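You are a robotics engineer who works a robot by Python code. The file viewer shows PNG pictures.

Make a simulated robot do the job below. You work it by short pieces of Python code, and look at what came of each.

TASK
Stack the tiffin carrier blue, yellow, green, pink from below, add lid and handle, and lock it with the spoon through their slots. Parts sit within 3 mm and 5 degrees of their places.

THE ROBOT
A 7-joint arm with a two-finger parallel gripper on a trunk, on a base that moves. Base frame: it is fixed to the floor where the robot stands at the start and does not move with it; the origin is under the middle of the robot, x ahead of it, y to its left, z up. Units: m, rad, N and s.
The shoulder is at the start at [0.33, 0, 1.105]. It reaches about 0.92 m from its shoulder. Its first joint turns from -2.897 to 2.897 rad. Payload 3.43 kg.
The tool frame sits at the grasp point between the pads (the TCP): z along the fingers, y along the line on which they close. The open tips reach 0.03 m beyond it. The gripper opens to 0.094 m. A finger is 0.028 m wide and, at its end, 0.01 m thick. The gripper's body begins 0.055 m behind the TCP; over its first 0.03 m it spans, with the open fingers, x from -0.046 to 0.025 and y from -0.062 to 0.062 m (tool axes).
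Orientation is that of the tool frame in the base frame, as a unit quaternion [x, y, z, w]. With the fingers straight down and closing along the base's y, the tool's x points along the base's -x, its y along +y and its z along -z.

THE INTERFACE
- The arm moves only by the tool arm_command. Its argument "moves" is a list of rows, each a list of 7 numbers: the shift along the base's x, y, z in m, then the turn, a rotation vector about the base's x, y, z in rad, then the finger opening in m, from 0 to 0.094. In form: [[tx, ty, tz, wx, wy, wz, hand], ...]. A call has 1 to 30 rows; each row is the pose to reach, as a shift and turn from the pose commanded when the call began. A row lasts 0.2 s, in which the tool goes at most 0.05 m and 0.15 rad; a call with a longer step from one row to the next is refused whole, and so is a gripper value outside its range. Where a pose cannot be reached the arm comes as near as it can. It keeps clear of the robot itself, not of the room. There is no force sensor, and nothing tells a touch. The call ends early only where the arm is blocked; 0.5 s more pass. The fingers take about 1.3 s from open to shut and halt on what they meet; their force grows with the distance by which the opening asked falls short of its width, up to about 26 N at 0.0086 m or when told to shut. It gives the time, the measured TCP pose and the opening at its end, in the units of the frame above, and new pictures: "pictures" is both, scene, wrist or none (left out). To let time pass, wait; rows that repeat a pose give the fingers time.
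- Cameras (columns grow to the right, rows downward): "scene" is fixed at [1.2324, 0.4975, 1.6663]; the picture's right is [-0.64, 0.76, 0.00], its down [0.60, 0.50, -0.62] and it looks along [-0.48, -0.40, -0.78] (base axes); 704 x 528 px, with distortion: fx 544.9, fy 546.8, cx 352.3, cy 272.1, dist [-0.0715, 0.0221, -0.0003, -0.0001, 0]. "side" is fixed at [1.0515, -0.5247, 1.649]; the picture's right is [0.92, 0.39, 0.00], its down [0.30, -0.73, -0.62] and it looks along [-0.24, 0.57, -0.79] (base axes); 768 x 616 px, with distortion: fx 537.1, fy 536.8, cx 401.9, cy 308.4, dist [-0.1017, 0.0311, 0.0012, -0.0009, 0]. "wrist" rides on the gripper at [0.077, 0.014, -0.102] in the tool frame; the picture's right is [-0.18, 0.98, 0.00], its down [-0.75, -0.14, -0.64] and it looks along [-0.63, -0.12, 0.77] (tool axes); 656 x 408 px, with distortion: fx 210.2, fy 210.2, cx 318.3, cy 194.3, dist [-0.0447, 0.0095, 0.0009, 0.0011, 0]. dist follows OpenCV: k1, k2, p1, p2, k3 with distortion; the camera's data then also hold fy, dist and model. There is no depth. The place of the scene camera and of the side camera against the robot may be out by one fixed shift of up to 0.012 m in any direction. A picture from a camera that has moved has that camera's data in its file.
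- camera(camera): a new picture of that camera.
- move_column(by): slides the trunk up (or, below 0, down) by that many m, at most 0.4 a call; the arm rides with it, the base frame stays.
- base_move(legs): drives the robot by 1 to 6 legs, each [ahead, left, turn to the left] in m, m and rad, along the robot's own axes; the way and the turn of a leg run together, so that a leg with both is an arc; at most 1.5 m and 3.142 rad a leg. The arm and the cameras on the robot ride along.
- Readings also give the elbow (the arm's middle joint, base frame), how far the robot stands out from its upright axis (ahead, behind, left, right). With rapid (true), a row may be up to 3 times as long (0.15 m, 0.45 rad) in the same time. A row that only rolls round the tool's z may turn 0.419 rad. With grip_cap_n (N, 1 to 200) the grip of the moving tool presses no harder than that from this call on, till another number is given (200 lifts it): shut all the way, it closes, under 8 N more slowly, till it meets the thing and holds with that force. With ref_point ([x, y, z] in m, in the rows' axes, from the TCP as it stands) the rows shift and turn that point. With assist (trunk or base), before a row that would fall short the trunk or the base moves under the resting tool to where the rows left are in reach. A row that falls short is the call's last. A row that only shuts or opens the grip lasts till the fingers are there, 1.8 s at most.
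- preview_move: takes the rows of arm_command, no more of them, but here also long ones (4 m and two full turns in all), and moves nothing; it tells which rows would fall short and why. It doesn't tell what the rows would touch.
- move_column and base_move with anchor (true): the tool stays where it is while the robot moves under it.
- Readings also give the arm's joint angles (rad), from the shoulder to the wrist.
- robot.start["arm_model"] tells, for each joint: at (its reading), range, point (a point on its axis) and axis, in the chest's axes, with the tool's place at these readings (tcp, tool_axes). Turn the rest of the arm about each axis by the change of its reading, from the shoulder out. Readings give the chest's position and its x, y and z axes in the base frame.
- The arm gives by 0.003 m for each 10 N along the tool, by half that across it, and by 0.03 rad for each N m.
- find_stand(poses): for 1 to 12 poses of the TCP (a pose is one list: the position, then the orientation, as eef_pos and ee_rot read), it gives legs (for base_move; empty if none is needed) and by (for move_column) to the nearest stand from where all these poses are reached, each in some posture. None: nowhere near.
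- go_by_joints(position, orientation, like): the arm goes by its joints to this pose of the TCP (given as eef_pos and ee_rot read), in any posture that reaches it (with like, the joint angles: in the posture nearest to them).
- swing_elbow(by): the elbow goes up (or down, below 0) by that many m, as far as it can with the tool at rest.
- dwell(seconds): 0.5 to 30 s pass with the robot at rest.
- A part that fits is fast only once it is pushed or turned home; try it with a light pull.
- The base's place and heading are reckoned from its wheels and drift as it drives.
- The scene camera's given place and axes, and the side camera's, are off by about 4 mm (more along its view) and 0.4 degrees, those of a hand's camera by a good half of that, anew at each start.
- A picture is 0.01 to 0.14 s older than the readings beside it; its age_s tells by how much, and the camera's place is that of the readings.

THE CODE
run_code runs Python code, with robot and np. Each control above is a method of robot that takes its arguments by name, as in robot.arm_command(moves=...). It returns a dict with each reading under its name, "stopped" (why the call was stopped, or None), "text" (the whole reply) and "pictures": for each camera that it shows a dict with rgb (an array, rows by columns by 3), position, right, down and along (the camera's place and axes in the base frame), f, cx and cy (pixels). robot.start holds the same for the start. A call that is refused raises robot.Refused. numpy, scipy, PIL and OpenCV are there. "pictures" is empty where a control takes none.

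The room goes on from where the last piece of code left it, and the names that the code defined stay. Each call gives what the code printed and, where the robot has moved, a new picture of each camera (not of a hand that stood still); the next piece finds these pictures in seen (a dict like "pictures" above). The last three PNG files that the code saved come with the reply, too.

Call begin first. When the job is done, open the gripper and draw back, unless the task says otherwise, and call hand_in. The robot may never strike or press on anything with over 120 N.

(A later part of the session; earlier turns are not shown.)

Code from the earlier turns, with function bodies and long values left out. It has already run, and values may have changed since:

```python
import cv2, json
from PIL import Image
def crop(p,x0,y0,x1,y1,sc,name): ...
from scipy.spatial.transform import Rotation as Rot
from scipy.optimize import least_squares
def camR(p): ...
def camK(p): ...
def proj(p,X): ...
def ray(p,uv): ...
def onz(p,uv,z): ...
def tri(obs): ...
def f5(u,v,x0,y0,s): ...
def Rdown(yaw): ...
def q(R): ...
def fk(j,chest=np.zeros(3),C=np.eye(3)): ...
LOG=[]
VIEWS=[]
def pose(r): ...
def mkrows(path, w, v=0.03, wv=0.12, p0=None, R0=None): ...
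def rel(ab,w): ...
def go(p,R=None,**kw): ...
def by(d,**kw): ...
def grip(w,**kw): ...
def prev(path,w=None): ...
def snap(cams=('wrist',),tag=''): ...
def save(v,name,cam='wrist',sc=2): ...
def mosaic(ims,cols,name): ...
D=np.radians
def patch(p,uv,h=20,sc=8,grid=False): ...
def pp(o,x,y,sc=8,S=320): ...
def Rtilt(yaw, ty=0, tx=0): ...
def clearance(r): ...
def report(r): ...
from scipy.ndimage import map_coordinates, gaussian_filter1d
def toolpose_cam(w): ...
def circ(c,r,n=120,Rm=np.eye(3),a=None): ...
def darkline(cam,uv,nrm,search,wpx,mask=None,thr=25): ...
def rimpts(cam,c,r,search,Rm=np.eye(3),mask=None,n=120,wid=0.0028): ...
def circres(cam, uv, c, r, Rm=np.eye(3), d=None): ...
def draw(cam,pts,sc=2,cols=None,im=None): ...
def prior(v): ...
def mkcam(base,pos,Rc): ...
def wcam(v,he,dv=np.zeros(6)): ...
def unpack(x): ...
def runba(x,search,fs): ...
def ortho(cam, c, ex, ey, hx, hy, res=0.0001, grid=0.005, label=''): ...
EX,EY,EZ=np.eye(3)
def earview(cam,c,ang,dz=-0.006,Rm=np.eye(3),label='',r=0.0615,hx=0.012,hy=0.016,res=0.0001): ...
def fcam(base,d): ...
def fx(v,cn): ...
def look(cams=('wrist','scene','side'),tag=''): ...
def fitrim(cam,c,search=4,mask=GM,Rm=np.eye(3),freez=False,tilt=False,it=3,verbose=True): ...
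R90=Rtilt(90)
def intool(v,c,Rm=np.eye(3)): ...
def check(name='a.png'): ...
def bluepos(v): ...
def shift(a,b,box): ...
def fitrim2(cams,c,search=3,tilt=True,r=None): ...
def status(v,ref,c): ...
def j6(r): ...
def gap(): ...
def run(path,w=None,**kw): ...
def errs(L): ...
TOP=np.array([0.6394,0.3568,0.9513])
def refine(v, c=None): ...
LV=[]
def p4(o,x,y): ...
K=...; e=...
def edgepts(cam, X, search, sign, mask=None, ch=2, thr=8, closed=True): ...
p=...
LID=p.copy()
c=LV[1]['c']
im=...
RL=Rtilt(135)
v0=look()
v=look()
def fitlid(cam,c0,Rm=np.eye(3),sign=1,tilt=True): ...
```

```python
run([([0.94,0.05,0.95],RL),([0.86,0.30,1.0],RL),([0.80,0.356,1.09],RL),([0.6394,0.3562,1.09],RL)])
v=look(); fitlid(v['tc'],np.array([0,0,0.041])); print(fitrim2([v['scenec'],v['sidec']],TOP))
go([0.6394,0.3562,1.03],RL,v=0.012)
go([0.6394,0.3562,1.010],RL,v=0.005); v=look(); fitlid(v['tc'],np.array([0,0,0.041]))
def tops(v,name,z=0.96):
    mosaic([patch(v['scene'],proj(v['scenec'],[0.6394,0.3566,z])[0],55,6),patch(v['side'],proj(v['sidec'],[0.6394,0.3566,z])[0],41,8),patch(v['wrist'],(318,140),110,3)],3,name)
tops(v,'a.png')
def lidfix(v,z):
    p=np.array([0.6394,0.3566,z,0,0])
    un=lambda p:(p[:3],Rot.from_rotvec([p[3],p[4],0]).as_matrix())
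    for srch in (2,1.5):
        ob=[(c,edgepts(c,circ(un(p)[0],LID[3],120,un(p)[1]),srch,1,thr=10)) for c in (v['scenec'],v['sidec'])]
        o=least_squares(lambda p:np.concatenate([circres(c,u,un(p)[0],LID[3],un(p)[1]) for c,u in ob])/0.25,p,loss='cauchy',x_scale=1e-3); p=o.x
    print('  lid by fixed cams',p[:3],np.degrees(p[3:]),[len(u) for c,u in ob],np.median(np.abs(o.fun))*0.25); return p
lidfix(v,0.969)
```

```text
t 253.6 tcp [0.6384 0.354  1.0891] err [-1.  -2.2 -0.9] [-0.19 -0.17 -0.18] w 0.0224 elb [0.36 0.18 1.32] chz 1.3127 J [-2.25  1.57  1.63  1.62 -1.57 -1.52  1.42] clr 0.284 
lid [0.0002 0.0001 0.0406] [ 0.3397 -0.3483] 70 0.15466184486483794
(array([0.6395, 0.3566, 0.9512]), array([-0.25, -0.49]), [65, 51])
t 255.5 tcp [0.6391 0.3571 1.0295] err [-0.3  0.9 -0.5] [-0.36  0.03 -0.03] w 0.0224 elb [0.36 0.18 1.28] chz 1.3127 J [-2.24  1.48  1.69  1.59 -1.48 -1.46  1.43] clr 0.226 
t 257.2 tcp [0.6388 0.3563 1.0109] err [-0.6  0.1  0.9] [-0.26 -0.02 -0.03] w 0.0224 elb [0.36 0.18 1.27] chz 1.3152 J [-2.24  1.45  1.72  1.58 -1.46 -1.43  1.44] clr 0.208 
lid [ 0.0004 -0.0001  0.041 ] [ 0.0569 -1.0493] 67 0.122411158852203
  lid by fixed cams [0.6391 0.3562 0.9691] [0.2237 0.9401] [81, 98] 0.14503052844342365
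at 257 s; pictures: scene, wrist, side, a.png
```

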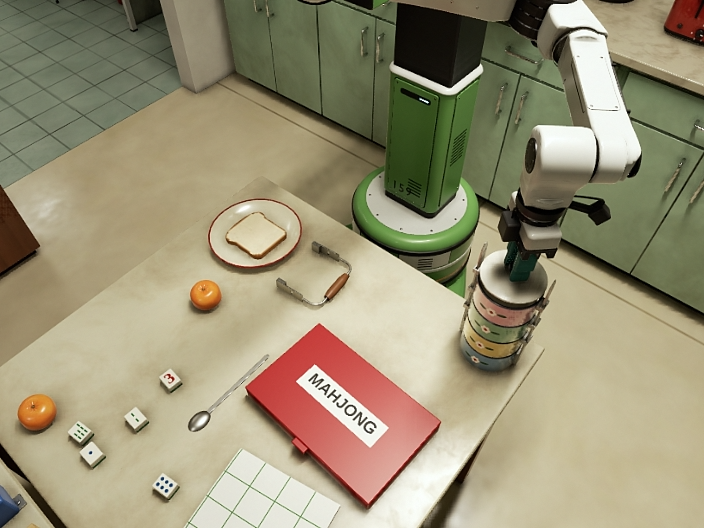

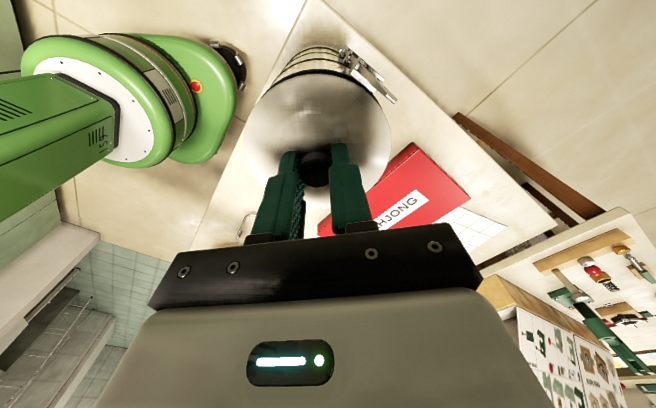

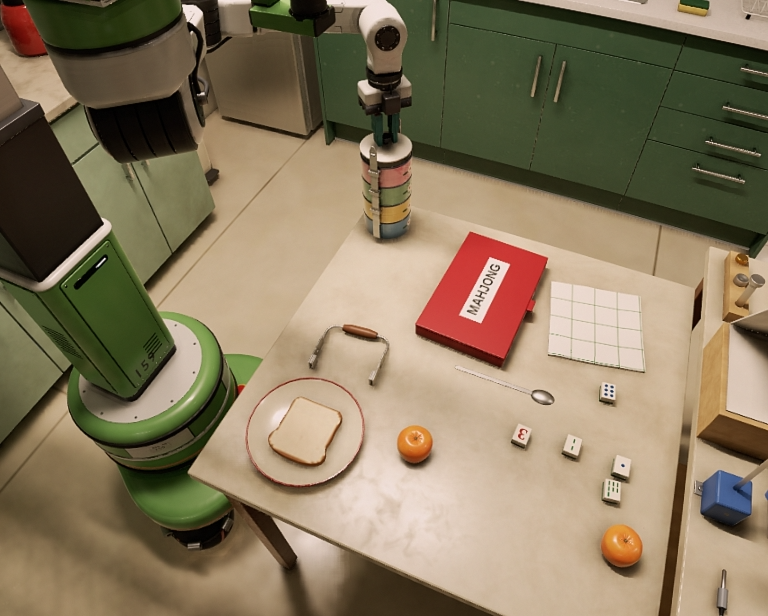

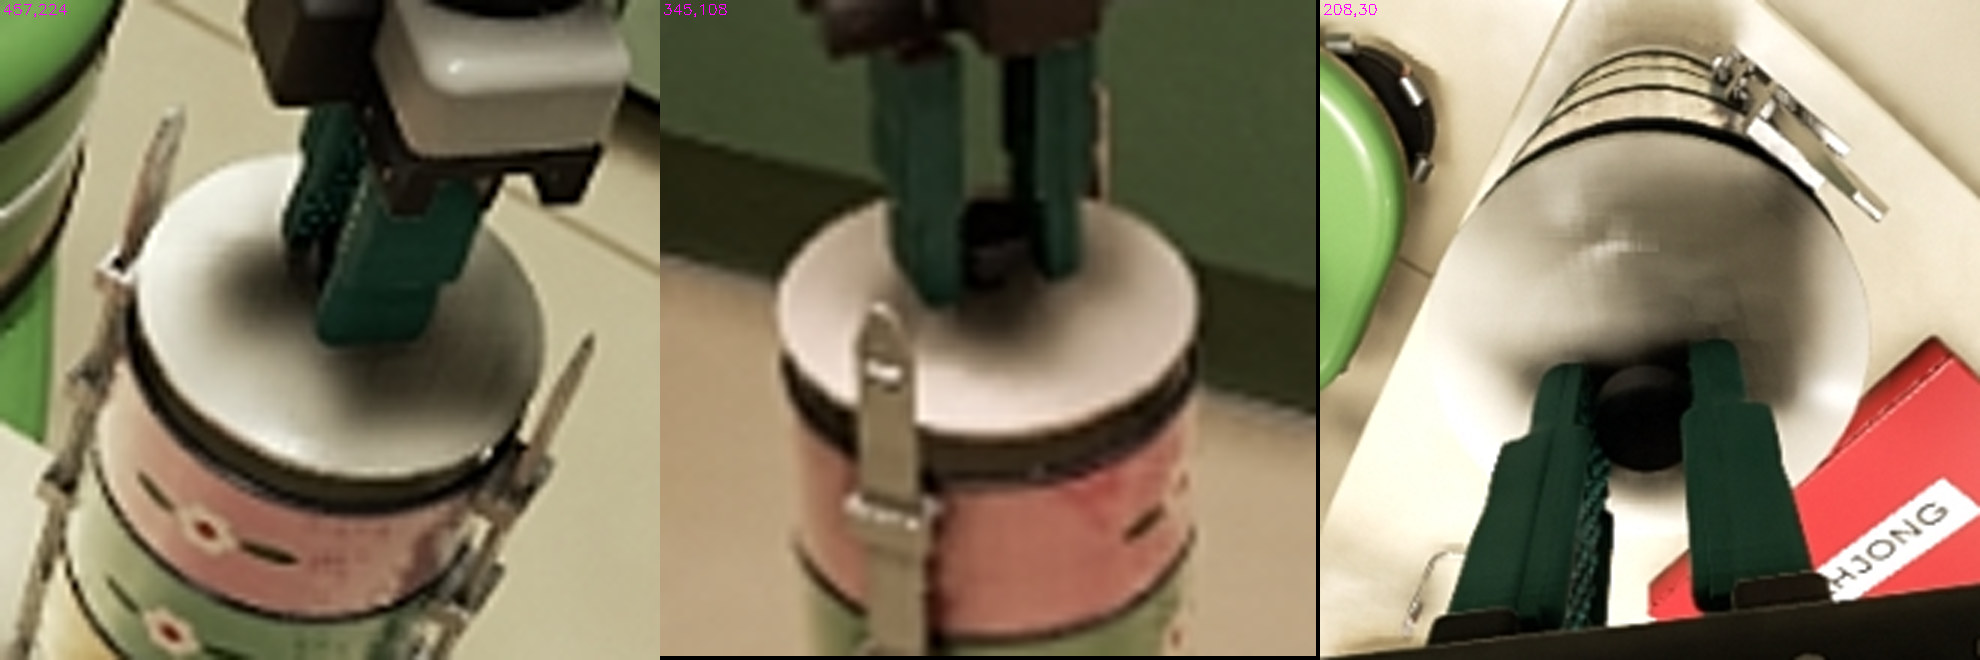

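```python
for z in (1.003,1.000,0.9975,0.9955,0.9935):
    go([0.6395,0.3564,z],RL,v=0.002); v=look(); lidfix(v,max(z-0.041,0.955))
tops(v,'a.png')
```

```text
t 258.5 tcp [0.6383 0.3554 1.0021] err [-1.2 -1.  -0.9] [-0.19 -0.17 -0.03] w 0.0224 elb [0.36 0.18 1.26] chz 1.3152 J [-2.24  1.44  1.72  1.57 -1.44 -1.42  1.44] clr 0.201 
  lid by fixed cams [0.6386 0.3566 0.9625] [0.0856 1.0244] [84, 98] 0.12541241843012724
t 259.2 tcp [0.6385 0.3569 0.9997] err [-1.   0.5 -0.3] [-0.19 -0.17 -0.03] w 0.0224 elb [0.36 0.18 1.26] chz 1.3152 J [-2.24  1.44  1.73  1.57 -1.44 -1.42  1.44] clr 0.197 
  lid by fixed cams [0.6386 0.3567 0.9582] [0.2432 1.0522] [85, 98] 0.12863840599465298
t 260.0 tcp [0.6384 0.3556 0.9975] err [-1.1 -0.8  0. ] [-0.11  0.04 -0.03] w 0.0224 elb [0.36 0.18 1.26] chz 1.3152 J [-2.24  1.43  1.73  1.57 -1.44 -1.42  1.44] clr 0.196 
  lid by fixed cams [0.6383 0.3565 0.9564] [0.294  0.8172] [84, 100] 0.12383221472816841
t 260.6 tcp [0.6384 0.3557 0.9971] err [-1.1 -0.7  1.6] [-0.15 -0.06 -0.03] w 0.0224 elb [0.37 0.18 1.26] chz 1.3153 J [-2.24  1.43  1.73  1.56 -1.44 -1.42  1.44] clr 0.195 
  lid by fixed cams [0.638  0.3565 0.956 ] [0.3109 0.8573] [84, 98] 0.13166141823216382
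t 261.2 tcp [0.6389 0.356  0.997 ] err [-0.6 -0.4  3.5] [-0.11  0.04 -0.03] w 0.0224 elb [0.37 0.18 1.26] chz 1.3154 J [-2.24  1.43  1.73  1.56 -1.43 -1.42  1.44] clr 0.195 
  lid by fixed cams [0.6384 0.3569 0.9558] [0.2871 0.9354] [86, 98] 0.1205222374489277
at 261 s; pictures: scene, wrist, side, a.png
```

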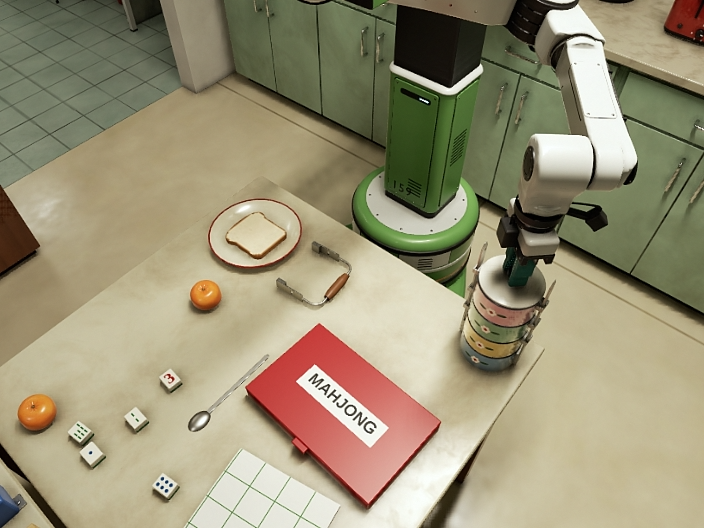

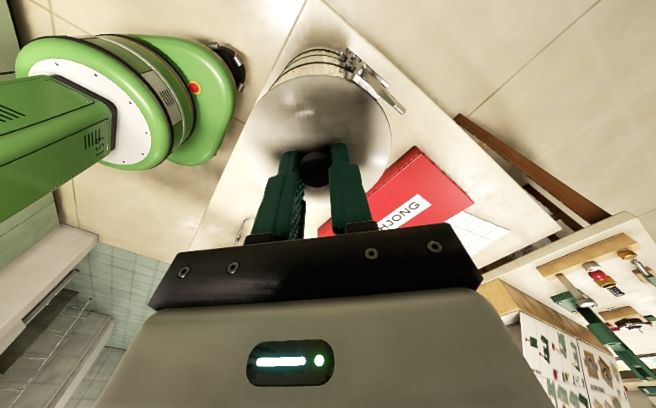

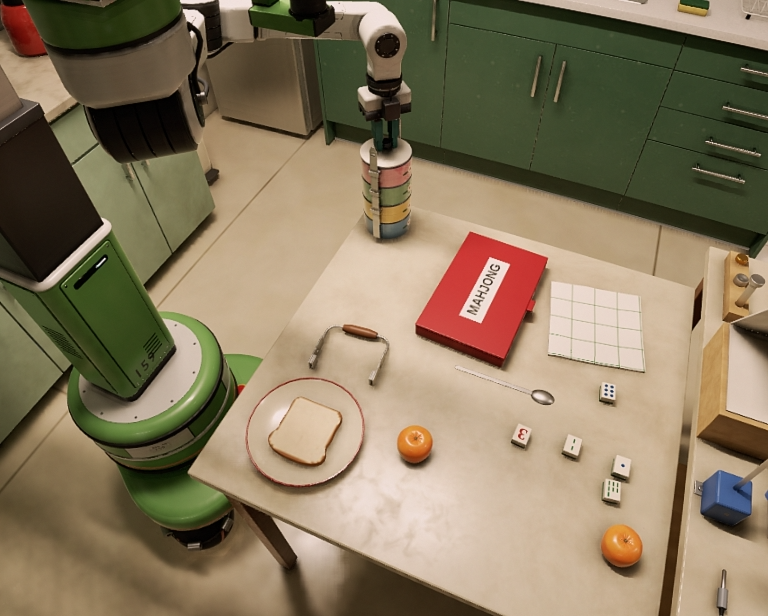

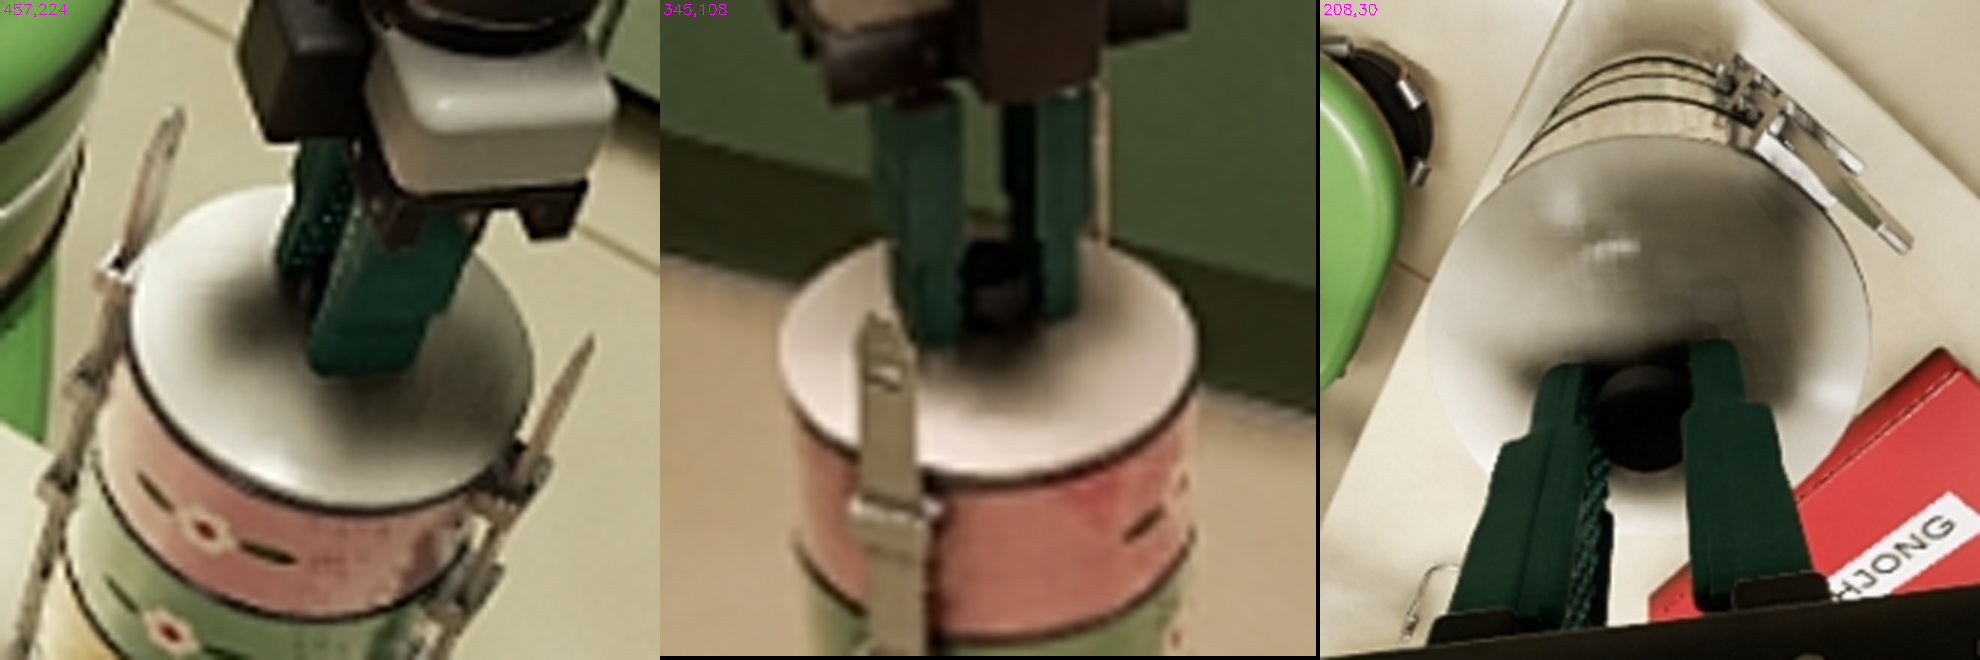

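```python
go([0.6395,0.3564,0.9965],RL,quiet=True)
grip(0.04,hold=2,quiet=True)
go([0.6395,0.3564,1.08],RL,v=0.015); v=look(); lidfix(v,0.9558); tops(v,'a.png')
run([([0.80,0.35,1.08],RL),([0.86,0.28,1.0],RL),([0.82,0.05,0.93],RL),([0.73,-0.02,0.88],Rtilt(135))],w=0.094)
HV=[]
for p,a in [([0.72,-0.02,0.83],(90,0,0)),([0.72,-0.03,0.83],(135,0,0)),([0.72,-0.03,0.83],(180,0,0)),([0.75,-0.04,0.82],(180,-20,0)),([0.72,-0.03,0.83],(225,0,0)),([0.72,-0.03,0.83],(262,0,0))]:
    try:
        go(p,Rtilt(*a)); HV.append(look(tag='handle'))
    except RuntimeError as e: print(e)
mosaic([v['wrist']['rgb'] for v in HV],3,'b.png')
```

```text
t 264.8 tcp [0.6381 0.3552 1.0798] err [-1.4 -1.2 -0.2] [-0.11  0.04 -0.03] w 0.0406 elb [0.36 0.18 1.3 ] chz 1.3026 J [-2.25  1.58  1.63  1.62 -1.58 -1.51  1.42] clr 0.275 
  lid by fixed cams [0.6391 0.3563 0.9559] [0.2604 0.9311] [92, 116] 0.12843572338653725
t 272.5 tcp [ 0.7291 -0.02    0.8792] err [-0.9  0.  -0.8] [-0.26 -0.02 -0.03] w 0.0941 elb [0.5  0.21 1.16] chz 1.3067 J [-1.85  1.22  2.2   2.34 -0.88 -1.42  0.12] clr 0.171 
t 274.8 tcp [ 0.7193 -0.0198  0.8302] err [-0.7  0.2  0.2] [-0.24 -0.08  0.  ] w 0.0941 elb [0.56 0.23 1.19] chz 1.3047 J [-1.64  1.34  2.39  2.25 -0.82 -1.15  0.7 ] clr 0.163 
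t 277.0 tcp [ 0.7187 -0.0289  0.829 ] err [-1.3  1.1 -1. ] [-0.34 -0.23 -0.18] w 0.0941 elb [0.49 0.2  1.13] chz 1.3043 J [-1.88  1.15  2.31  2.27 -0.76 -1.35  0.14] clr 0.168 
t 279.2 tcp [ 0.7201 -0.0295  0.8289] err [ 0.1  0.5 -1.1] [-0.11 -0.11 -0.11] w 0.0941 elb [0.43 0.13 1.08] chz 1.303 J [-2.13  0.97  2.27  2.29 -0.68 -1.54 -0.39] clr 0.211 
t 280.7 tcp [ 0.7481 -0.04    0.818 ] err [-1.9  0.  -2. ] [ 0.23 -0.28  0.04] w 0.0941 elb [0.39 0.11 1.08] chz 1.3031 J [-2.28  1.    2.42  2.33 -0.46 -1.16 -0.38] clr 0.253 
t 283.1 tcp [ 0.7196 -0.0308  0.8305] err [-0.4 -0.8  0.5] [ 0.26 -0.02  0.18] w 0.0941 elb [0.4  0.07 1.03] chz 1.3029 J [-2.35  0.83  2.28  2.3  -0.59 -1.67 -0.97] clr 0.257 
t 285.1 tcp [ 0.7181 -0.0305  0.8284] err [-1.9 -0.5 -1.6] [ 0.26  0.23 -0.11] w 0.0941 elb [0.4  0.07 1.03] chz 1.3034 J [-2.35  0.83  2.28  2.3  -0.59 -1.67 -1.61] clr 0.258
at 285 s; pictures: scene, wrist, side, a.png, b.png
```

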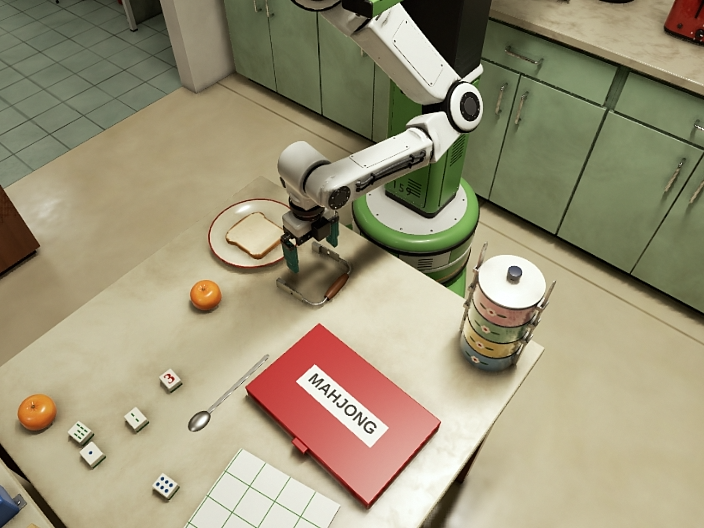

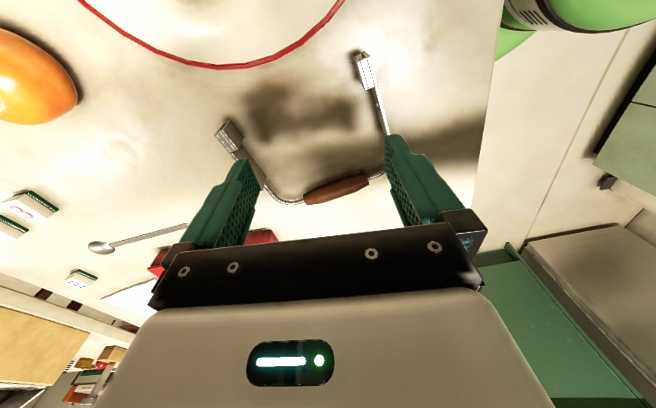

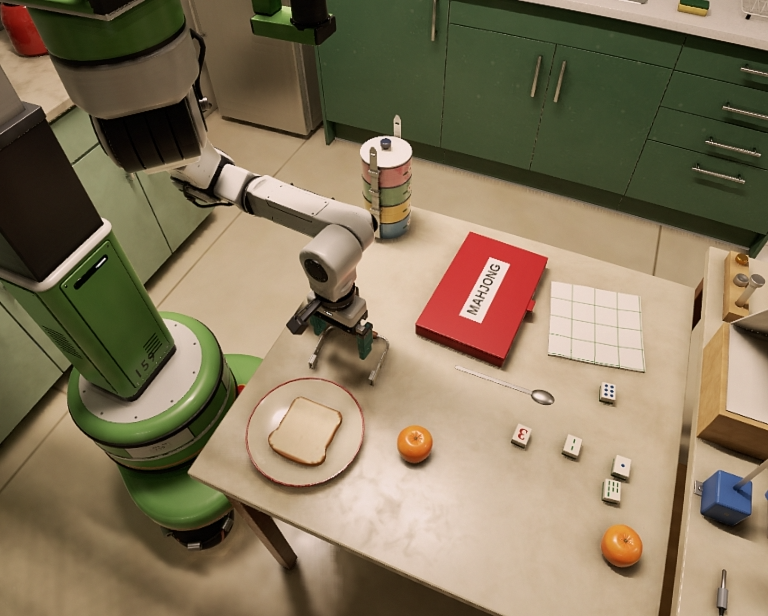

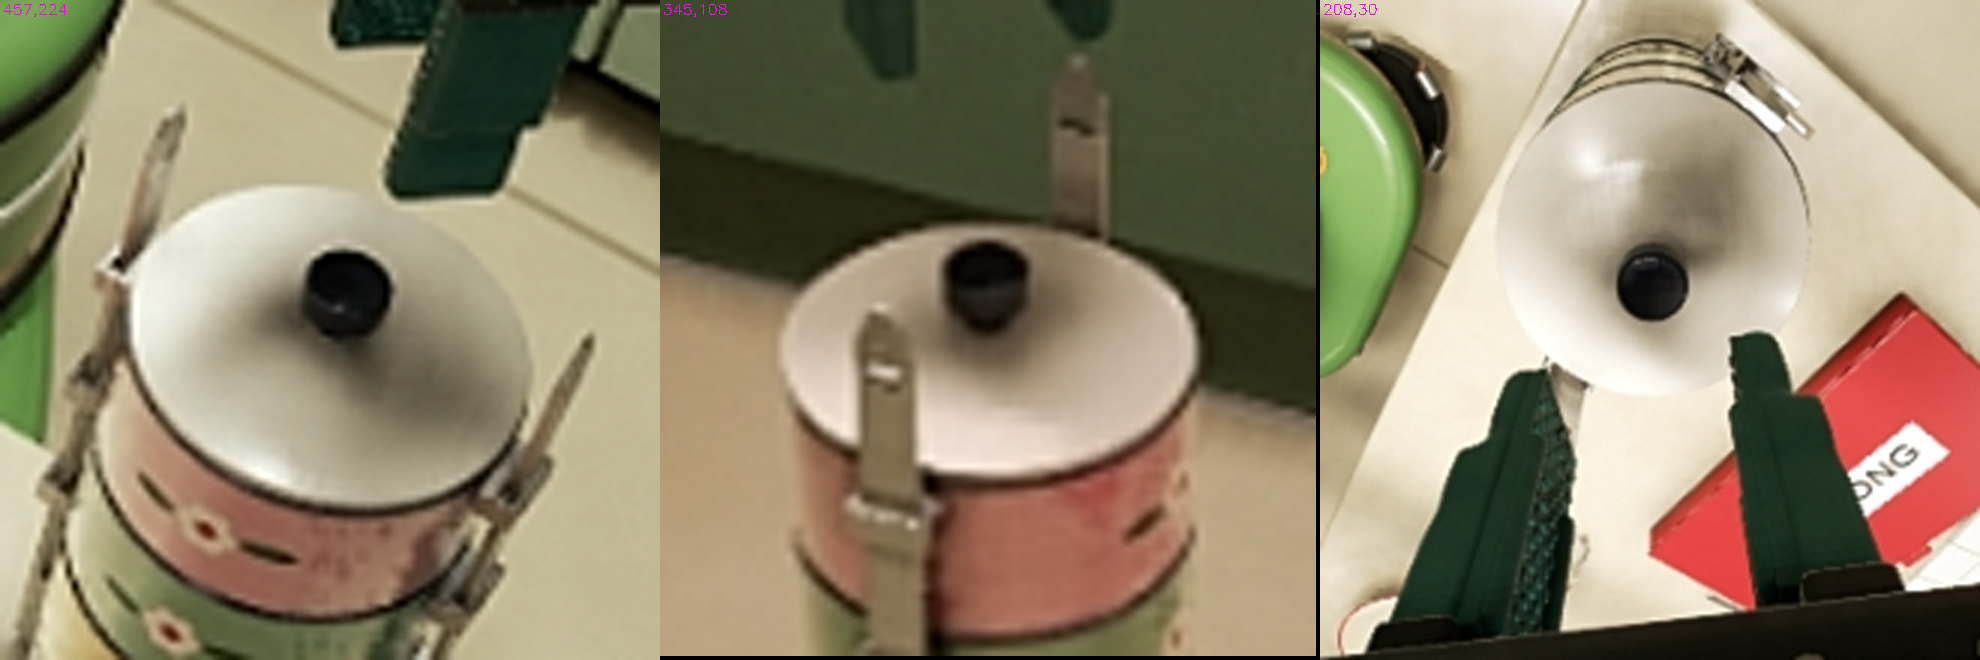

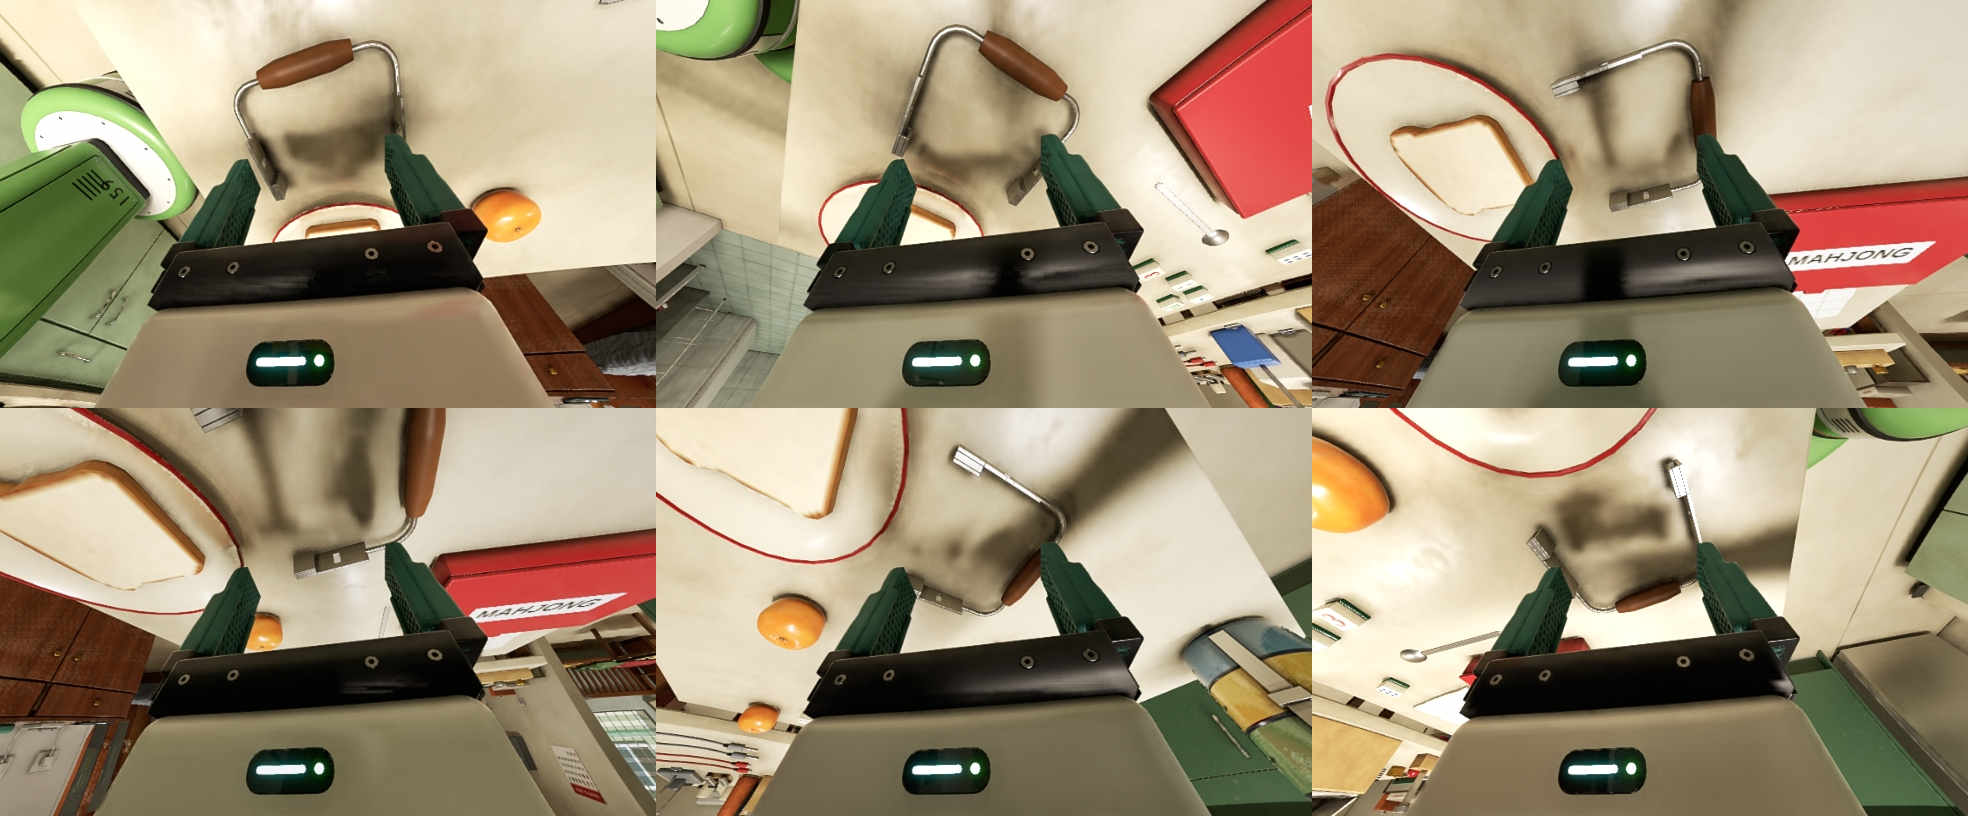

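```python
e=errs(LOG[-32:]); print(e.mean(0)*1e3, np.median(e,0)*1e3)
HC=[v['c'] for v in HV]
mosaic([ortho(c,[0.72,-0.02,0.751],EX,EY,0.085,0.08,res=0.00025,grid=0.01,label=str(i)) for i,c in enumerate(HC)],3,'a.png')
mosaic([ortho(HC[i],[x0,-0.06,0.7625],EX,EY,0.02,0.035,res=0.0001,grid=0.005,label=str(i)) for x0,ii in ((0.66,(1,2,4,5)),(0.78,(2,3,4,5))) for i in ii],4,'b.png')
```

```text
[-0.6177 -0.1923 -0.3986 -2.1551 -1.1339 -0.7476] [-0.65   -0.1421 -0.6    -3.3777 -0.317  -0.4926]
at 285 s; pictures: b.png
```

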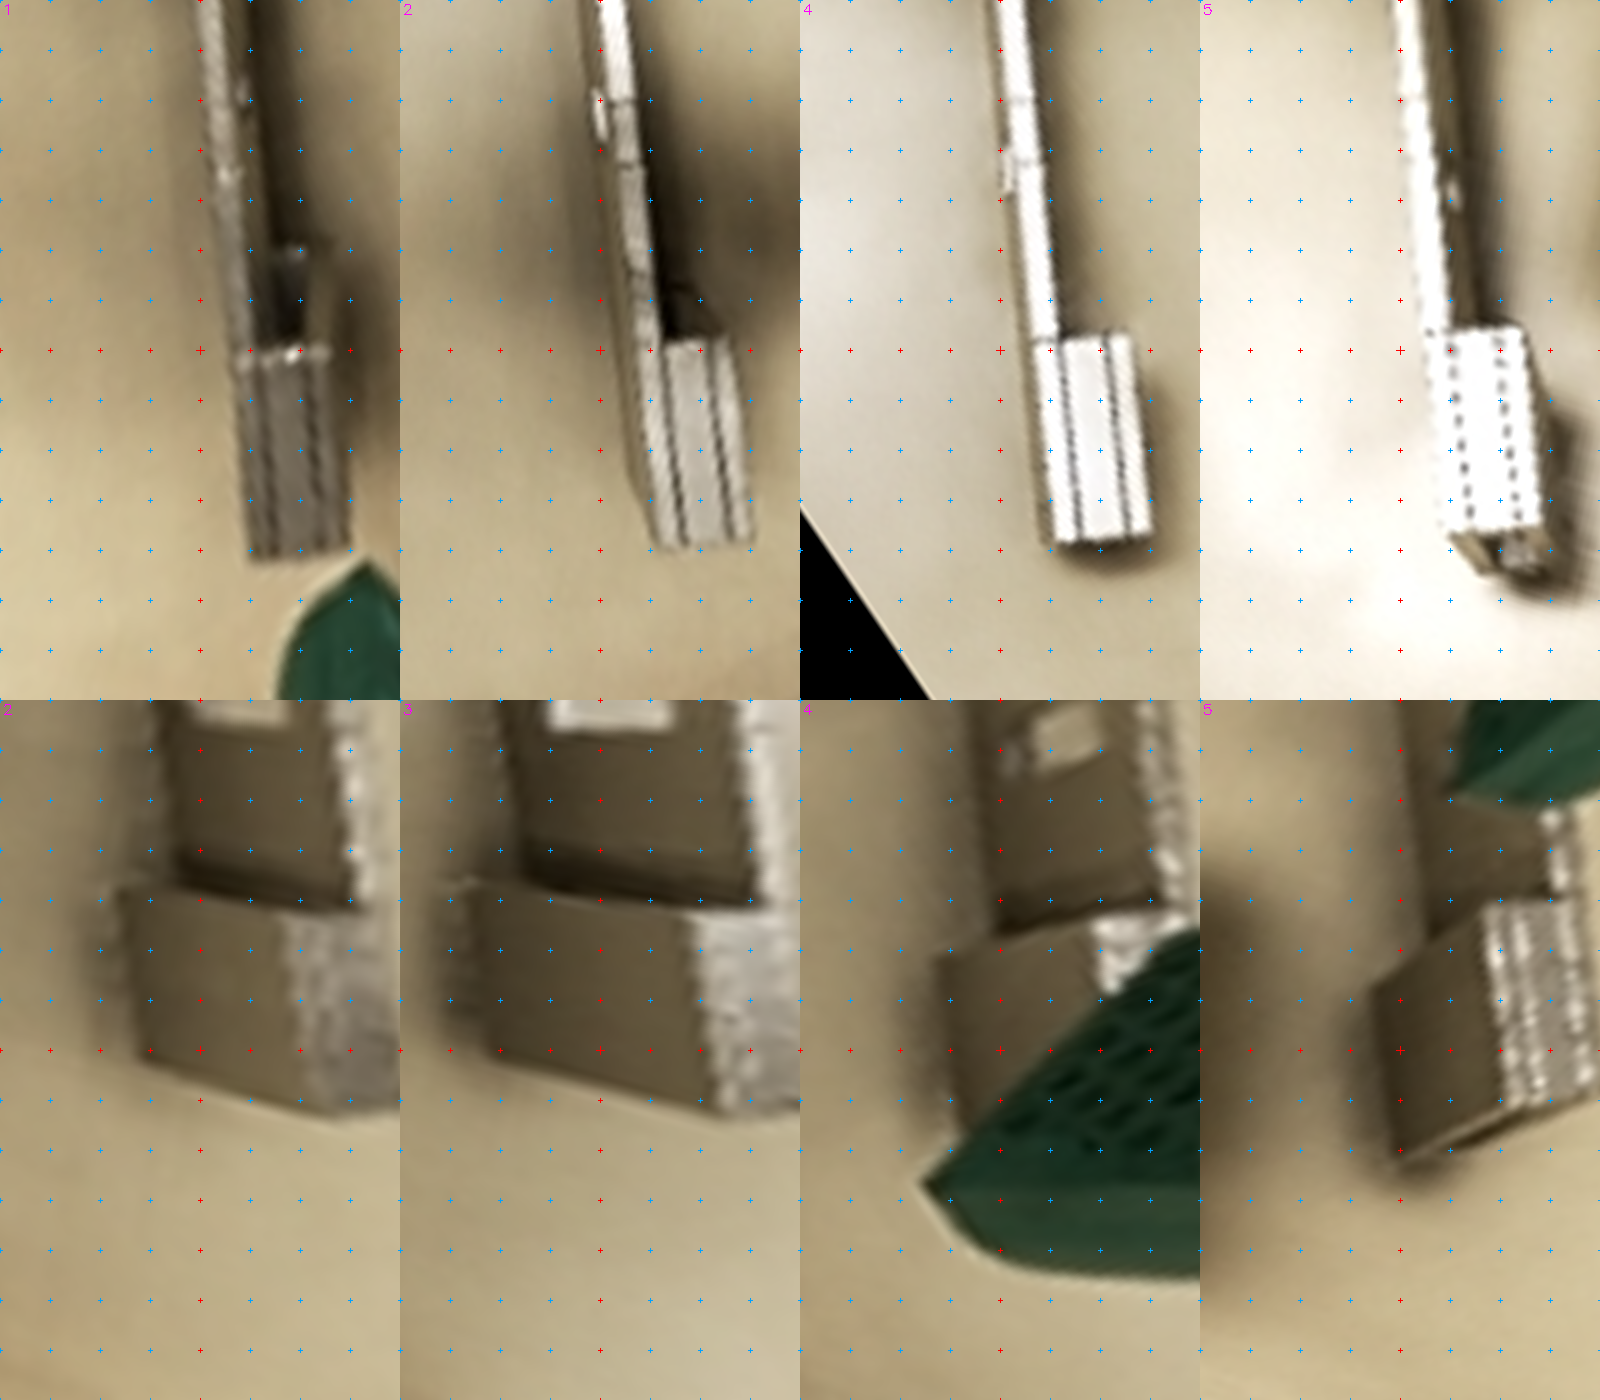

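View /workdir/runs/start0/a.png

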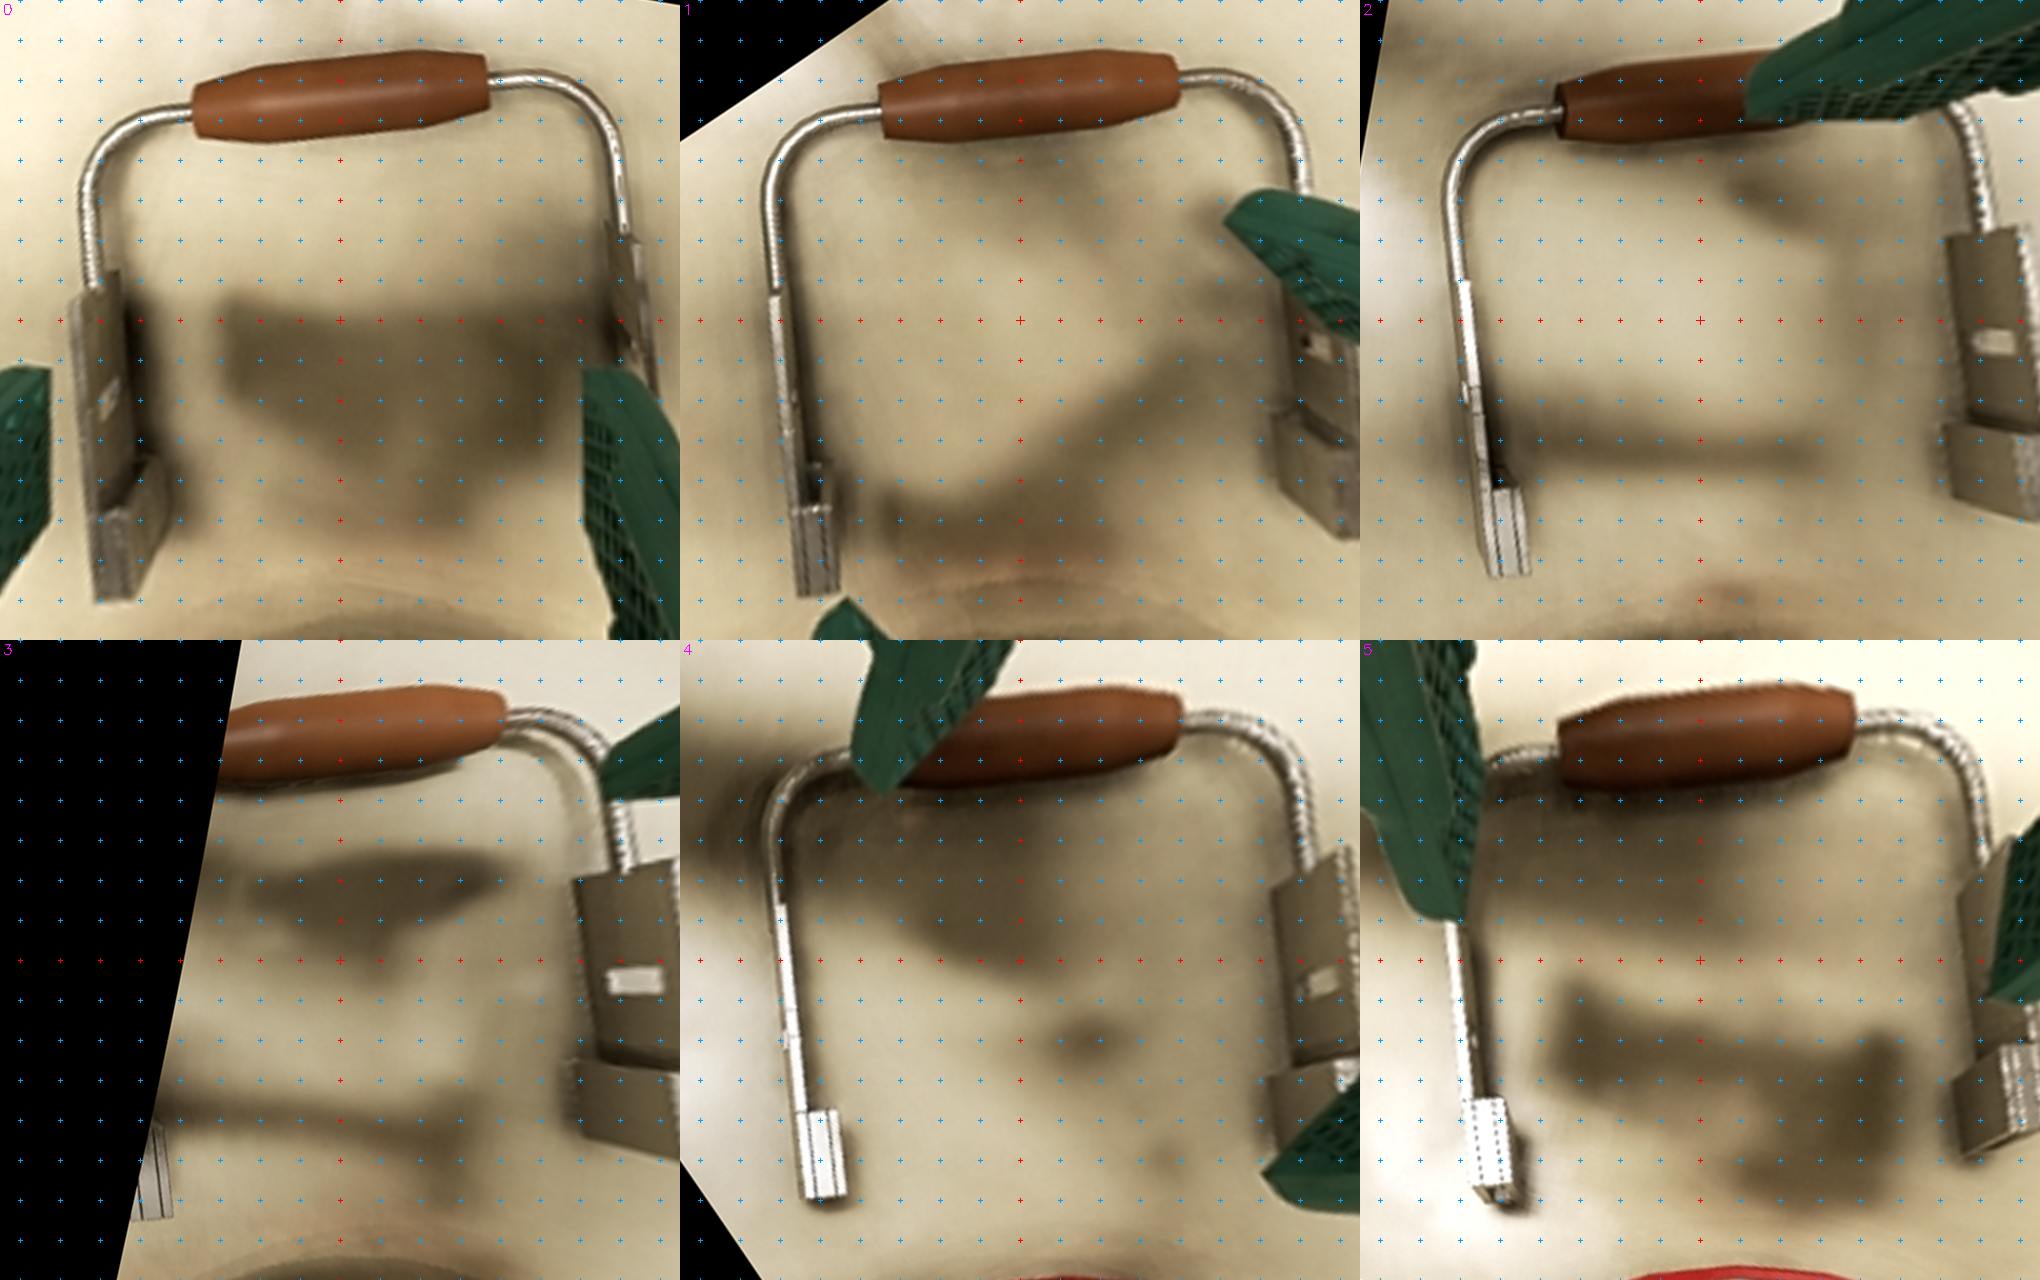

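```python
def box(x0,x1,y0,y1,z0,z1):
    V=np.array([[x,y,z] for x in(x0,x1) for y in(y0,y1) for z in(z0,z1)])
    E=[(0,1),(2,3),(4,5),(6,7),(0,2),(1,3),(4,6),(5,7),(0,4),(1,5),(2,6),(3,7)]
    return [(V[a],V[b]) for a,b in E]
# handle frame: x along the grip, y up (away from the sleeves), z normal
HL=0.109
def hmodel(L=None):
    L=HL if L is None else L; E=[]
    for s_ in (-1,1):
        E+=box(s_*0.057,s_*0.067,-L,-L+0.02,-0.0115,0.0115)
        E+=box(s_*0.0645,s_*0.067,-L+0.02,-L+0.072,-0.0115,0.0115)
        E+=box(s_*0.0645,s_*0.067,-L+0.0385,-L+0.0447,-0.0055,0.0055)
    E.append((np.array([-0.0375,0,0]),np.array([0.0375,0,0])))
    return E
def wire(cam,E,p,R,sc,box_=None,col=(255,0,255),im=None):
    x0,y0,x1,y1=box_ if box_ else (0,0,cam['rgb'].shape[1],cam['rgb'].shape[0])
    if im is None: im=cv2.resize(np.ascontiguousarray(cam['rgb'][y0:y1,x0:x1]),None,fx=sc,fy=sc,interpolation=cv2.INTER_CUBIC)
    for a,b in E:
        X=np.linspace(a,b,5)@R.T+p
        if (((X-cam['position'])@camR(cam)[2])/np.linalg.norm(X-cam['position'],axis=1)).min()<0.4: continue
        u=(proj(cam,X)-[x0,y0]+.5)*sc-.5
        cv2.polylines(im,[np.round(u*16).astype(np.int32)],False,col,1,cv2.LINE_AA,4)
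    return im
def around(cam,X,h):
    u=np.round(proj(cam,X)[0]).astype(int); H_,W_=cam['rgb'].shape[:2]
    x0=int(np.clip(u[0]-h,0,W_-2*h)); y0=int(np.clip(u[1]-h,0,H_-2*h)); return (x0,y0,x0+2*h,y0+2*h)
def fromortho(cam,c,hx,hy,res,px,py): return proj(cam,np.array(c)+[(px-hx/res)*res,-(py-hy/res)*res,0])[0]
o1=lambda i,px,py:(HC[i],fromortho(HC[i],[0.66,-0.06,0.7625],0.02,0.035,0.0001,px,py))
o2=lambda i,px,py:(HC[i],fromortho(HC[i],[0.78,-0.06,0.7625],0.02,0.035,0.0001,px,py))
c1=tri([o1(1,301,556),o1(2,305,545),o1(4,303,538),o1(5,296,528)]); c2=tri([o1(1,282,355),o1(2,283,341),o1(4,282,338),o1(5,274,330)])
c3=tri([o2(2,330,418),o2(3,318,418),o2(5,306,408)]); c4=tri([o2(2,288,207),o2(3,290,208),o2(4,292,218),o2(5,283,205)]); c5=tri([o2(2,140,357),o2(3,85,357),o2(5,188,460)])
for c in (c1,c2,c3,c4,c5): print(c)
Hp=np.array([0.7203,0.036,0.7508]); HR=(Rot.from_euler('z',D(6.4))*Rot.from_euler('x',D(-0.9))).as_matrix()
mosaic([wire(HC[i],hmodel(),Hp,HR,5,around(HC[i],Hp+HR@[s_*0.062,-0.075,0],48)) for s_,ii in ((-1,(0,2,4,5)),(1,(2,3,4,5))) for i in ii],4,'a.png')
RH0=Rtilt(186.4)
RHP=np.array([[0,1,0],[0,0,1],[1,0,0.]]).T
prev([([0.7203,0.036,0.773],RH0),([0.7203,0.036,0.90],RH0),([0.80,0.1,0.95],R90),([0.84,0.3,1.05],R90),([0.80,0.356,1.14],Rtilt(90,0,-45)),([0.618,0.356,1.14],RHP),([0.618,0.356,1.05],RHP)])
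print(Rtilt(90,0,-90),RHP)
```

```text
(array([ 0.6701, -0.0785,  0.7655]), [array([-0.1, -0.1]), array([-0.1,  0.1]), array([0.3, 0.3]), array([-0.1, -0.2])])
(array([ 0.668 , -0.0588,  0.765 ]), [array([-0.3, -0.4]), array([-0.5,  0.3]), array([0.3, 0.3]), array([-0.3,  0. ])])
(array([ 0.79  , -0.0661,  0.7645]), [array([-0.3, -0.8]), array([0.2, 0.4]), array([-0.5,  0.4])])
(array([ 0.7886, -0.046 ,  0.7628]), [array([-0.3,  0.1]), array([-0.2, -0. ]), array([1. , 0.1]), array([-0.6, -0.2])])
(array([ 0.7897, -0.0666,  0.7419]), [array([-0.2, -0.3]), array([0.2, 0.1]), array([-0.2,  0.2])])
every row is in reach
[[ 0.  0.  1.]
 [ 1. -0. -0.]
 [ 0.  1. -0.]] [[0. 0. 1.]
 [1. 0. 0.]
 [0. 1. 0.]]
at 285 s; pictures: scene, wrist, side, a.png
```

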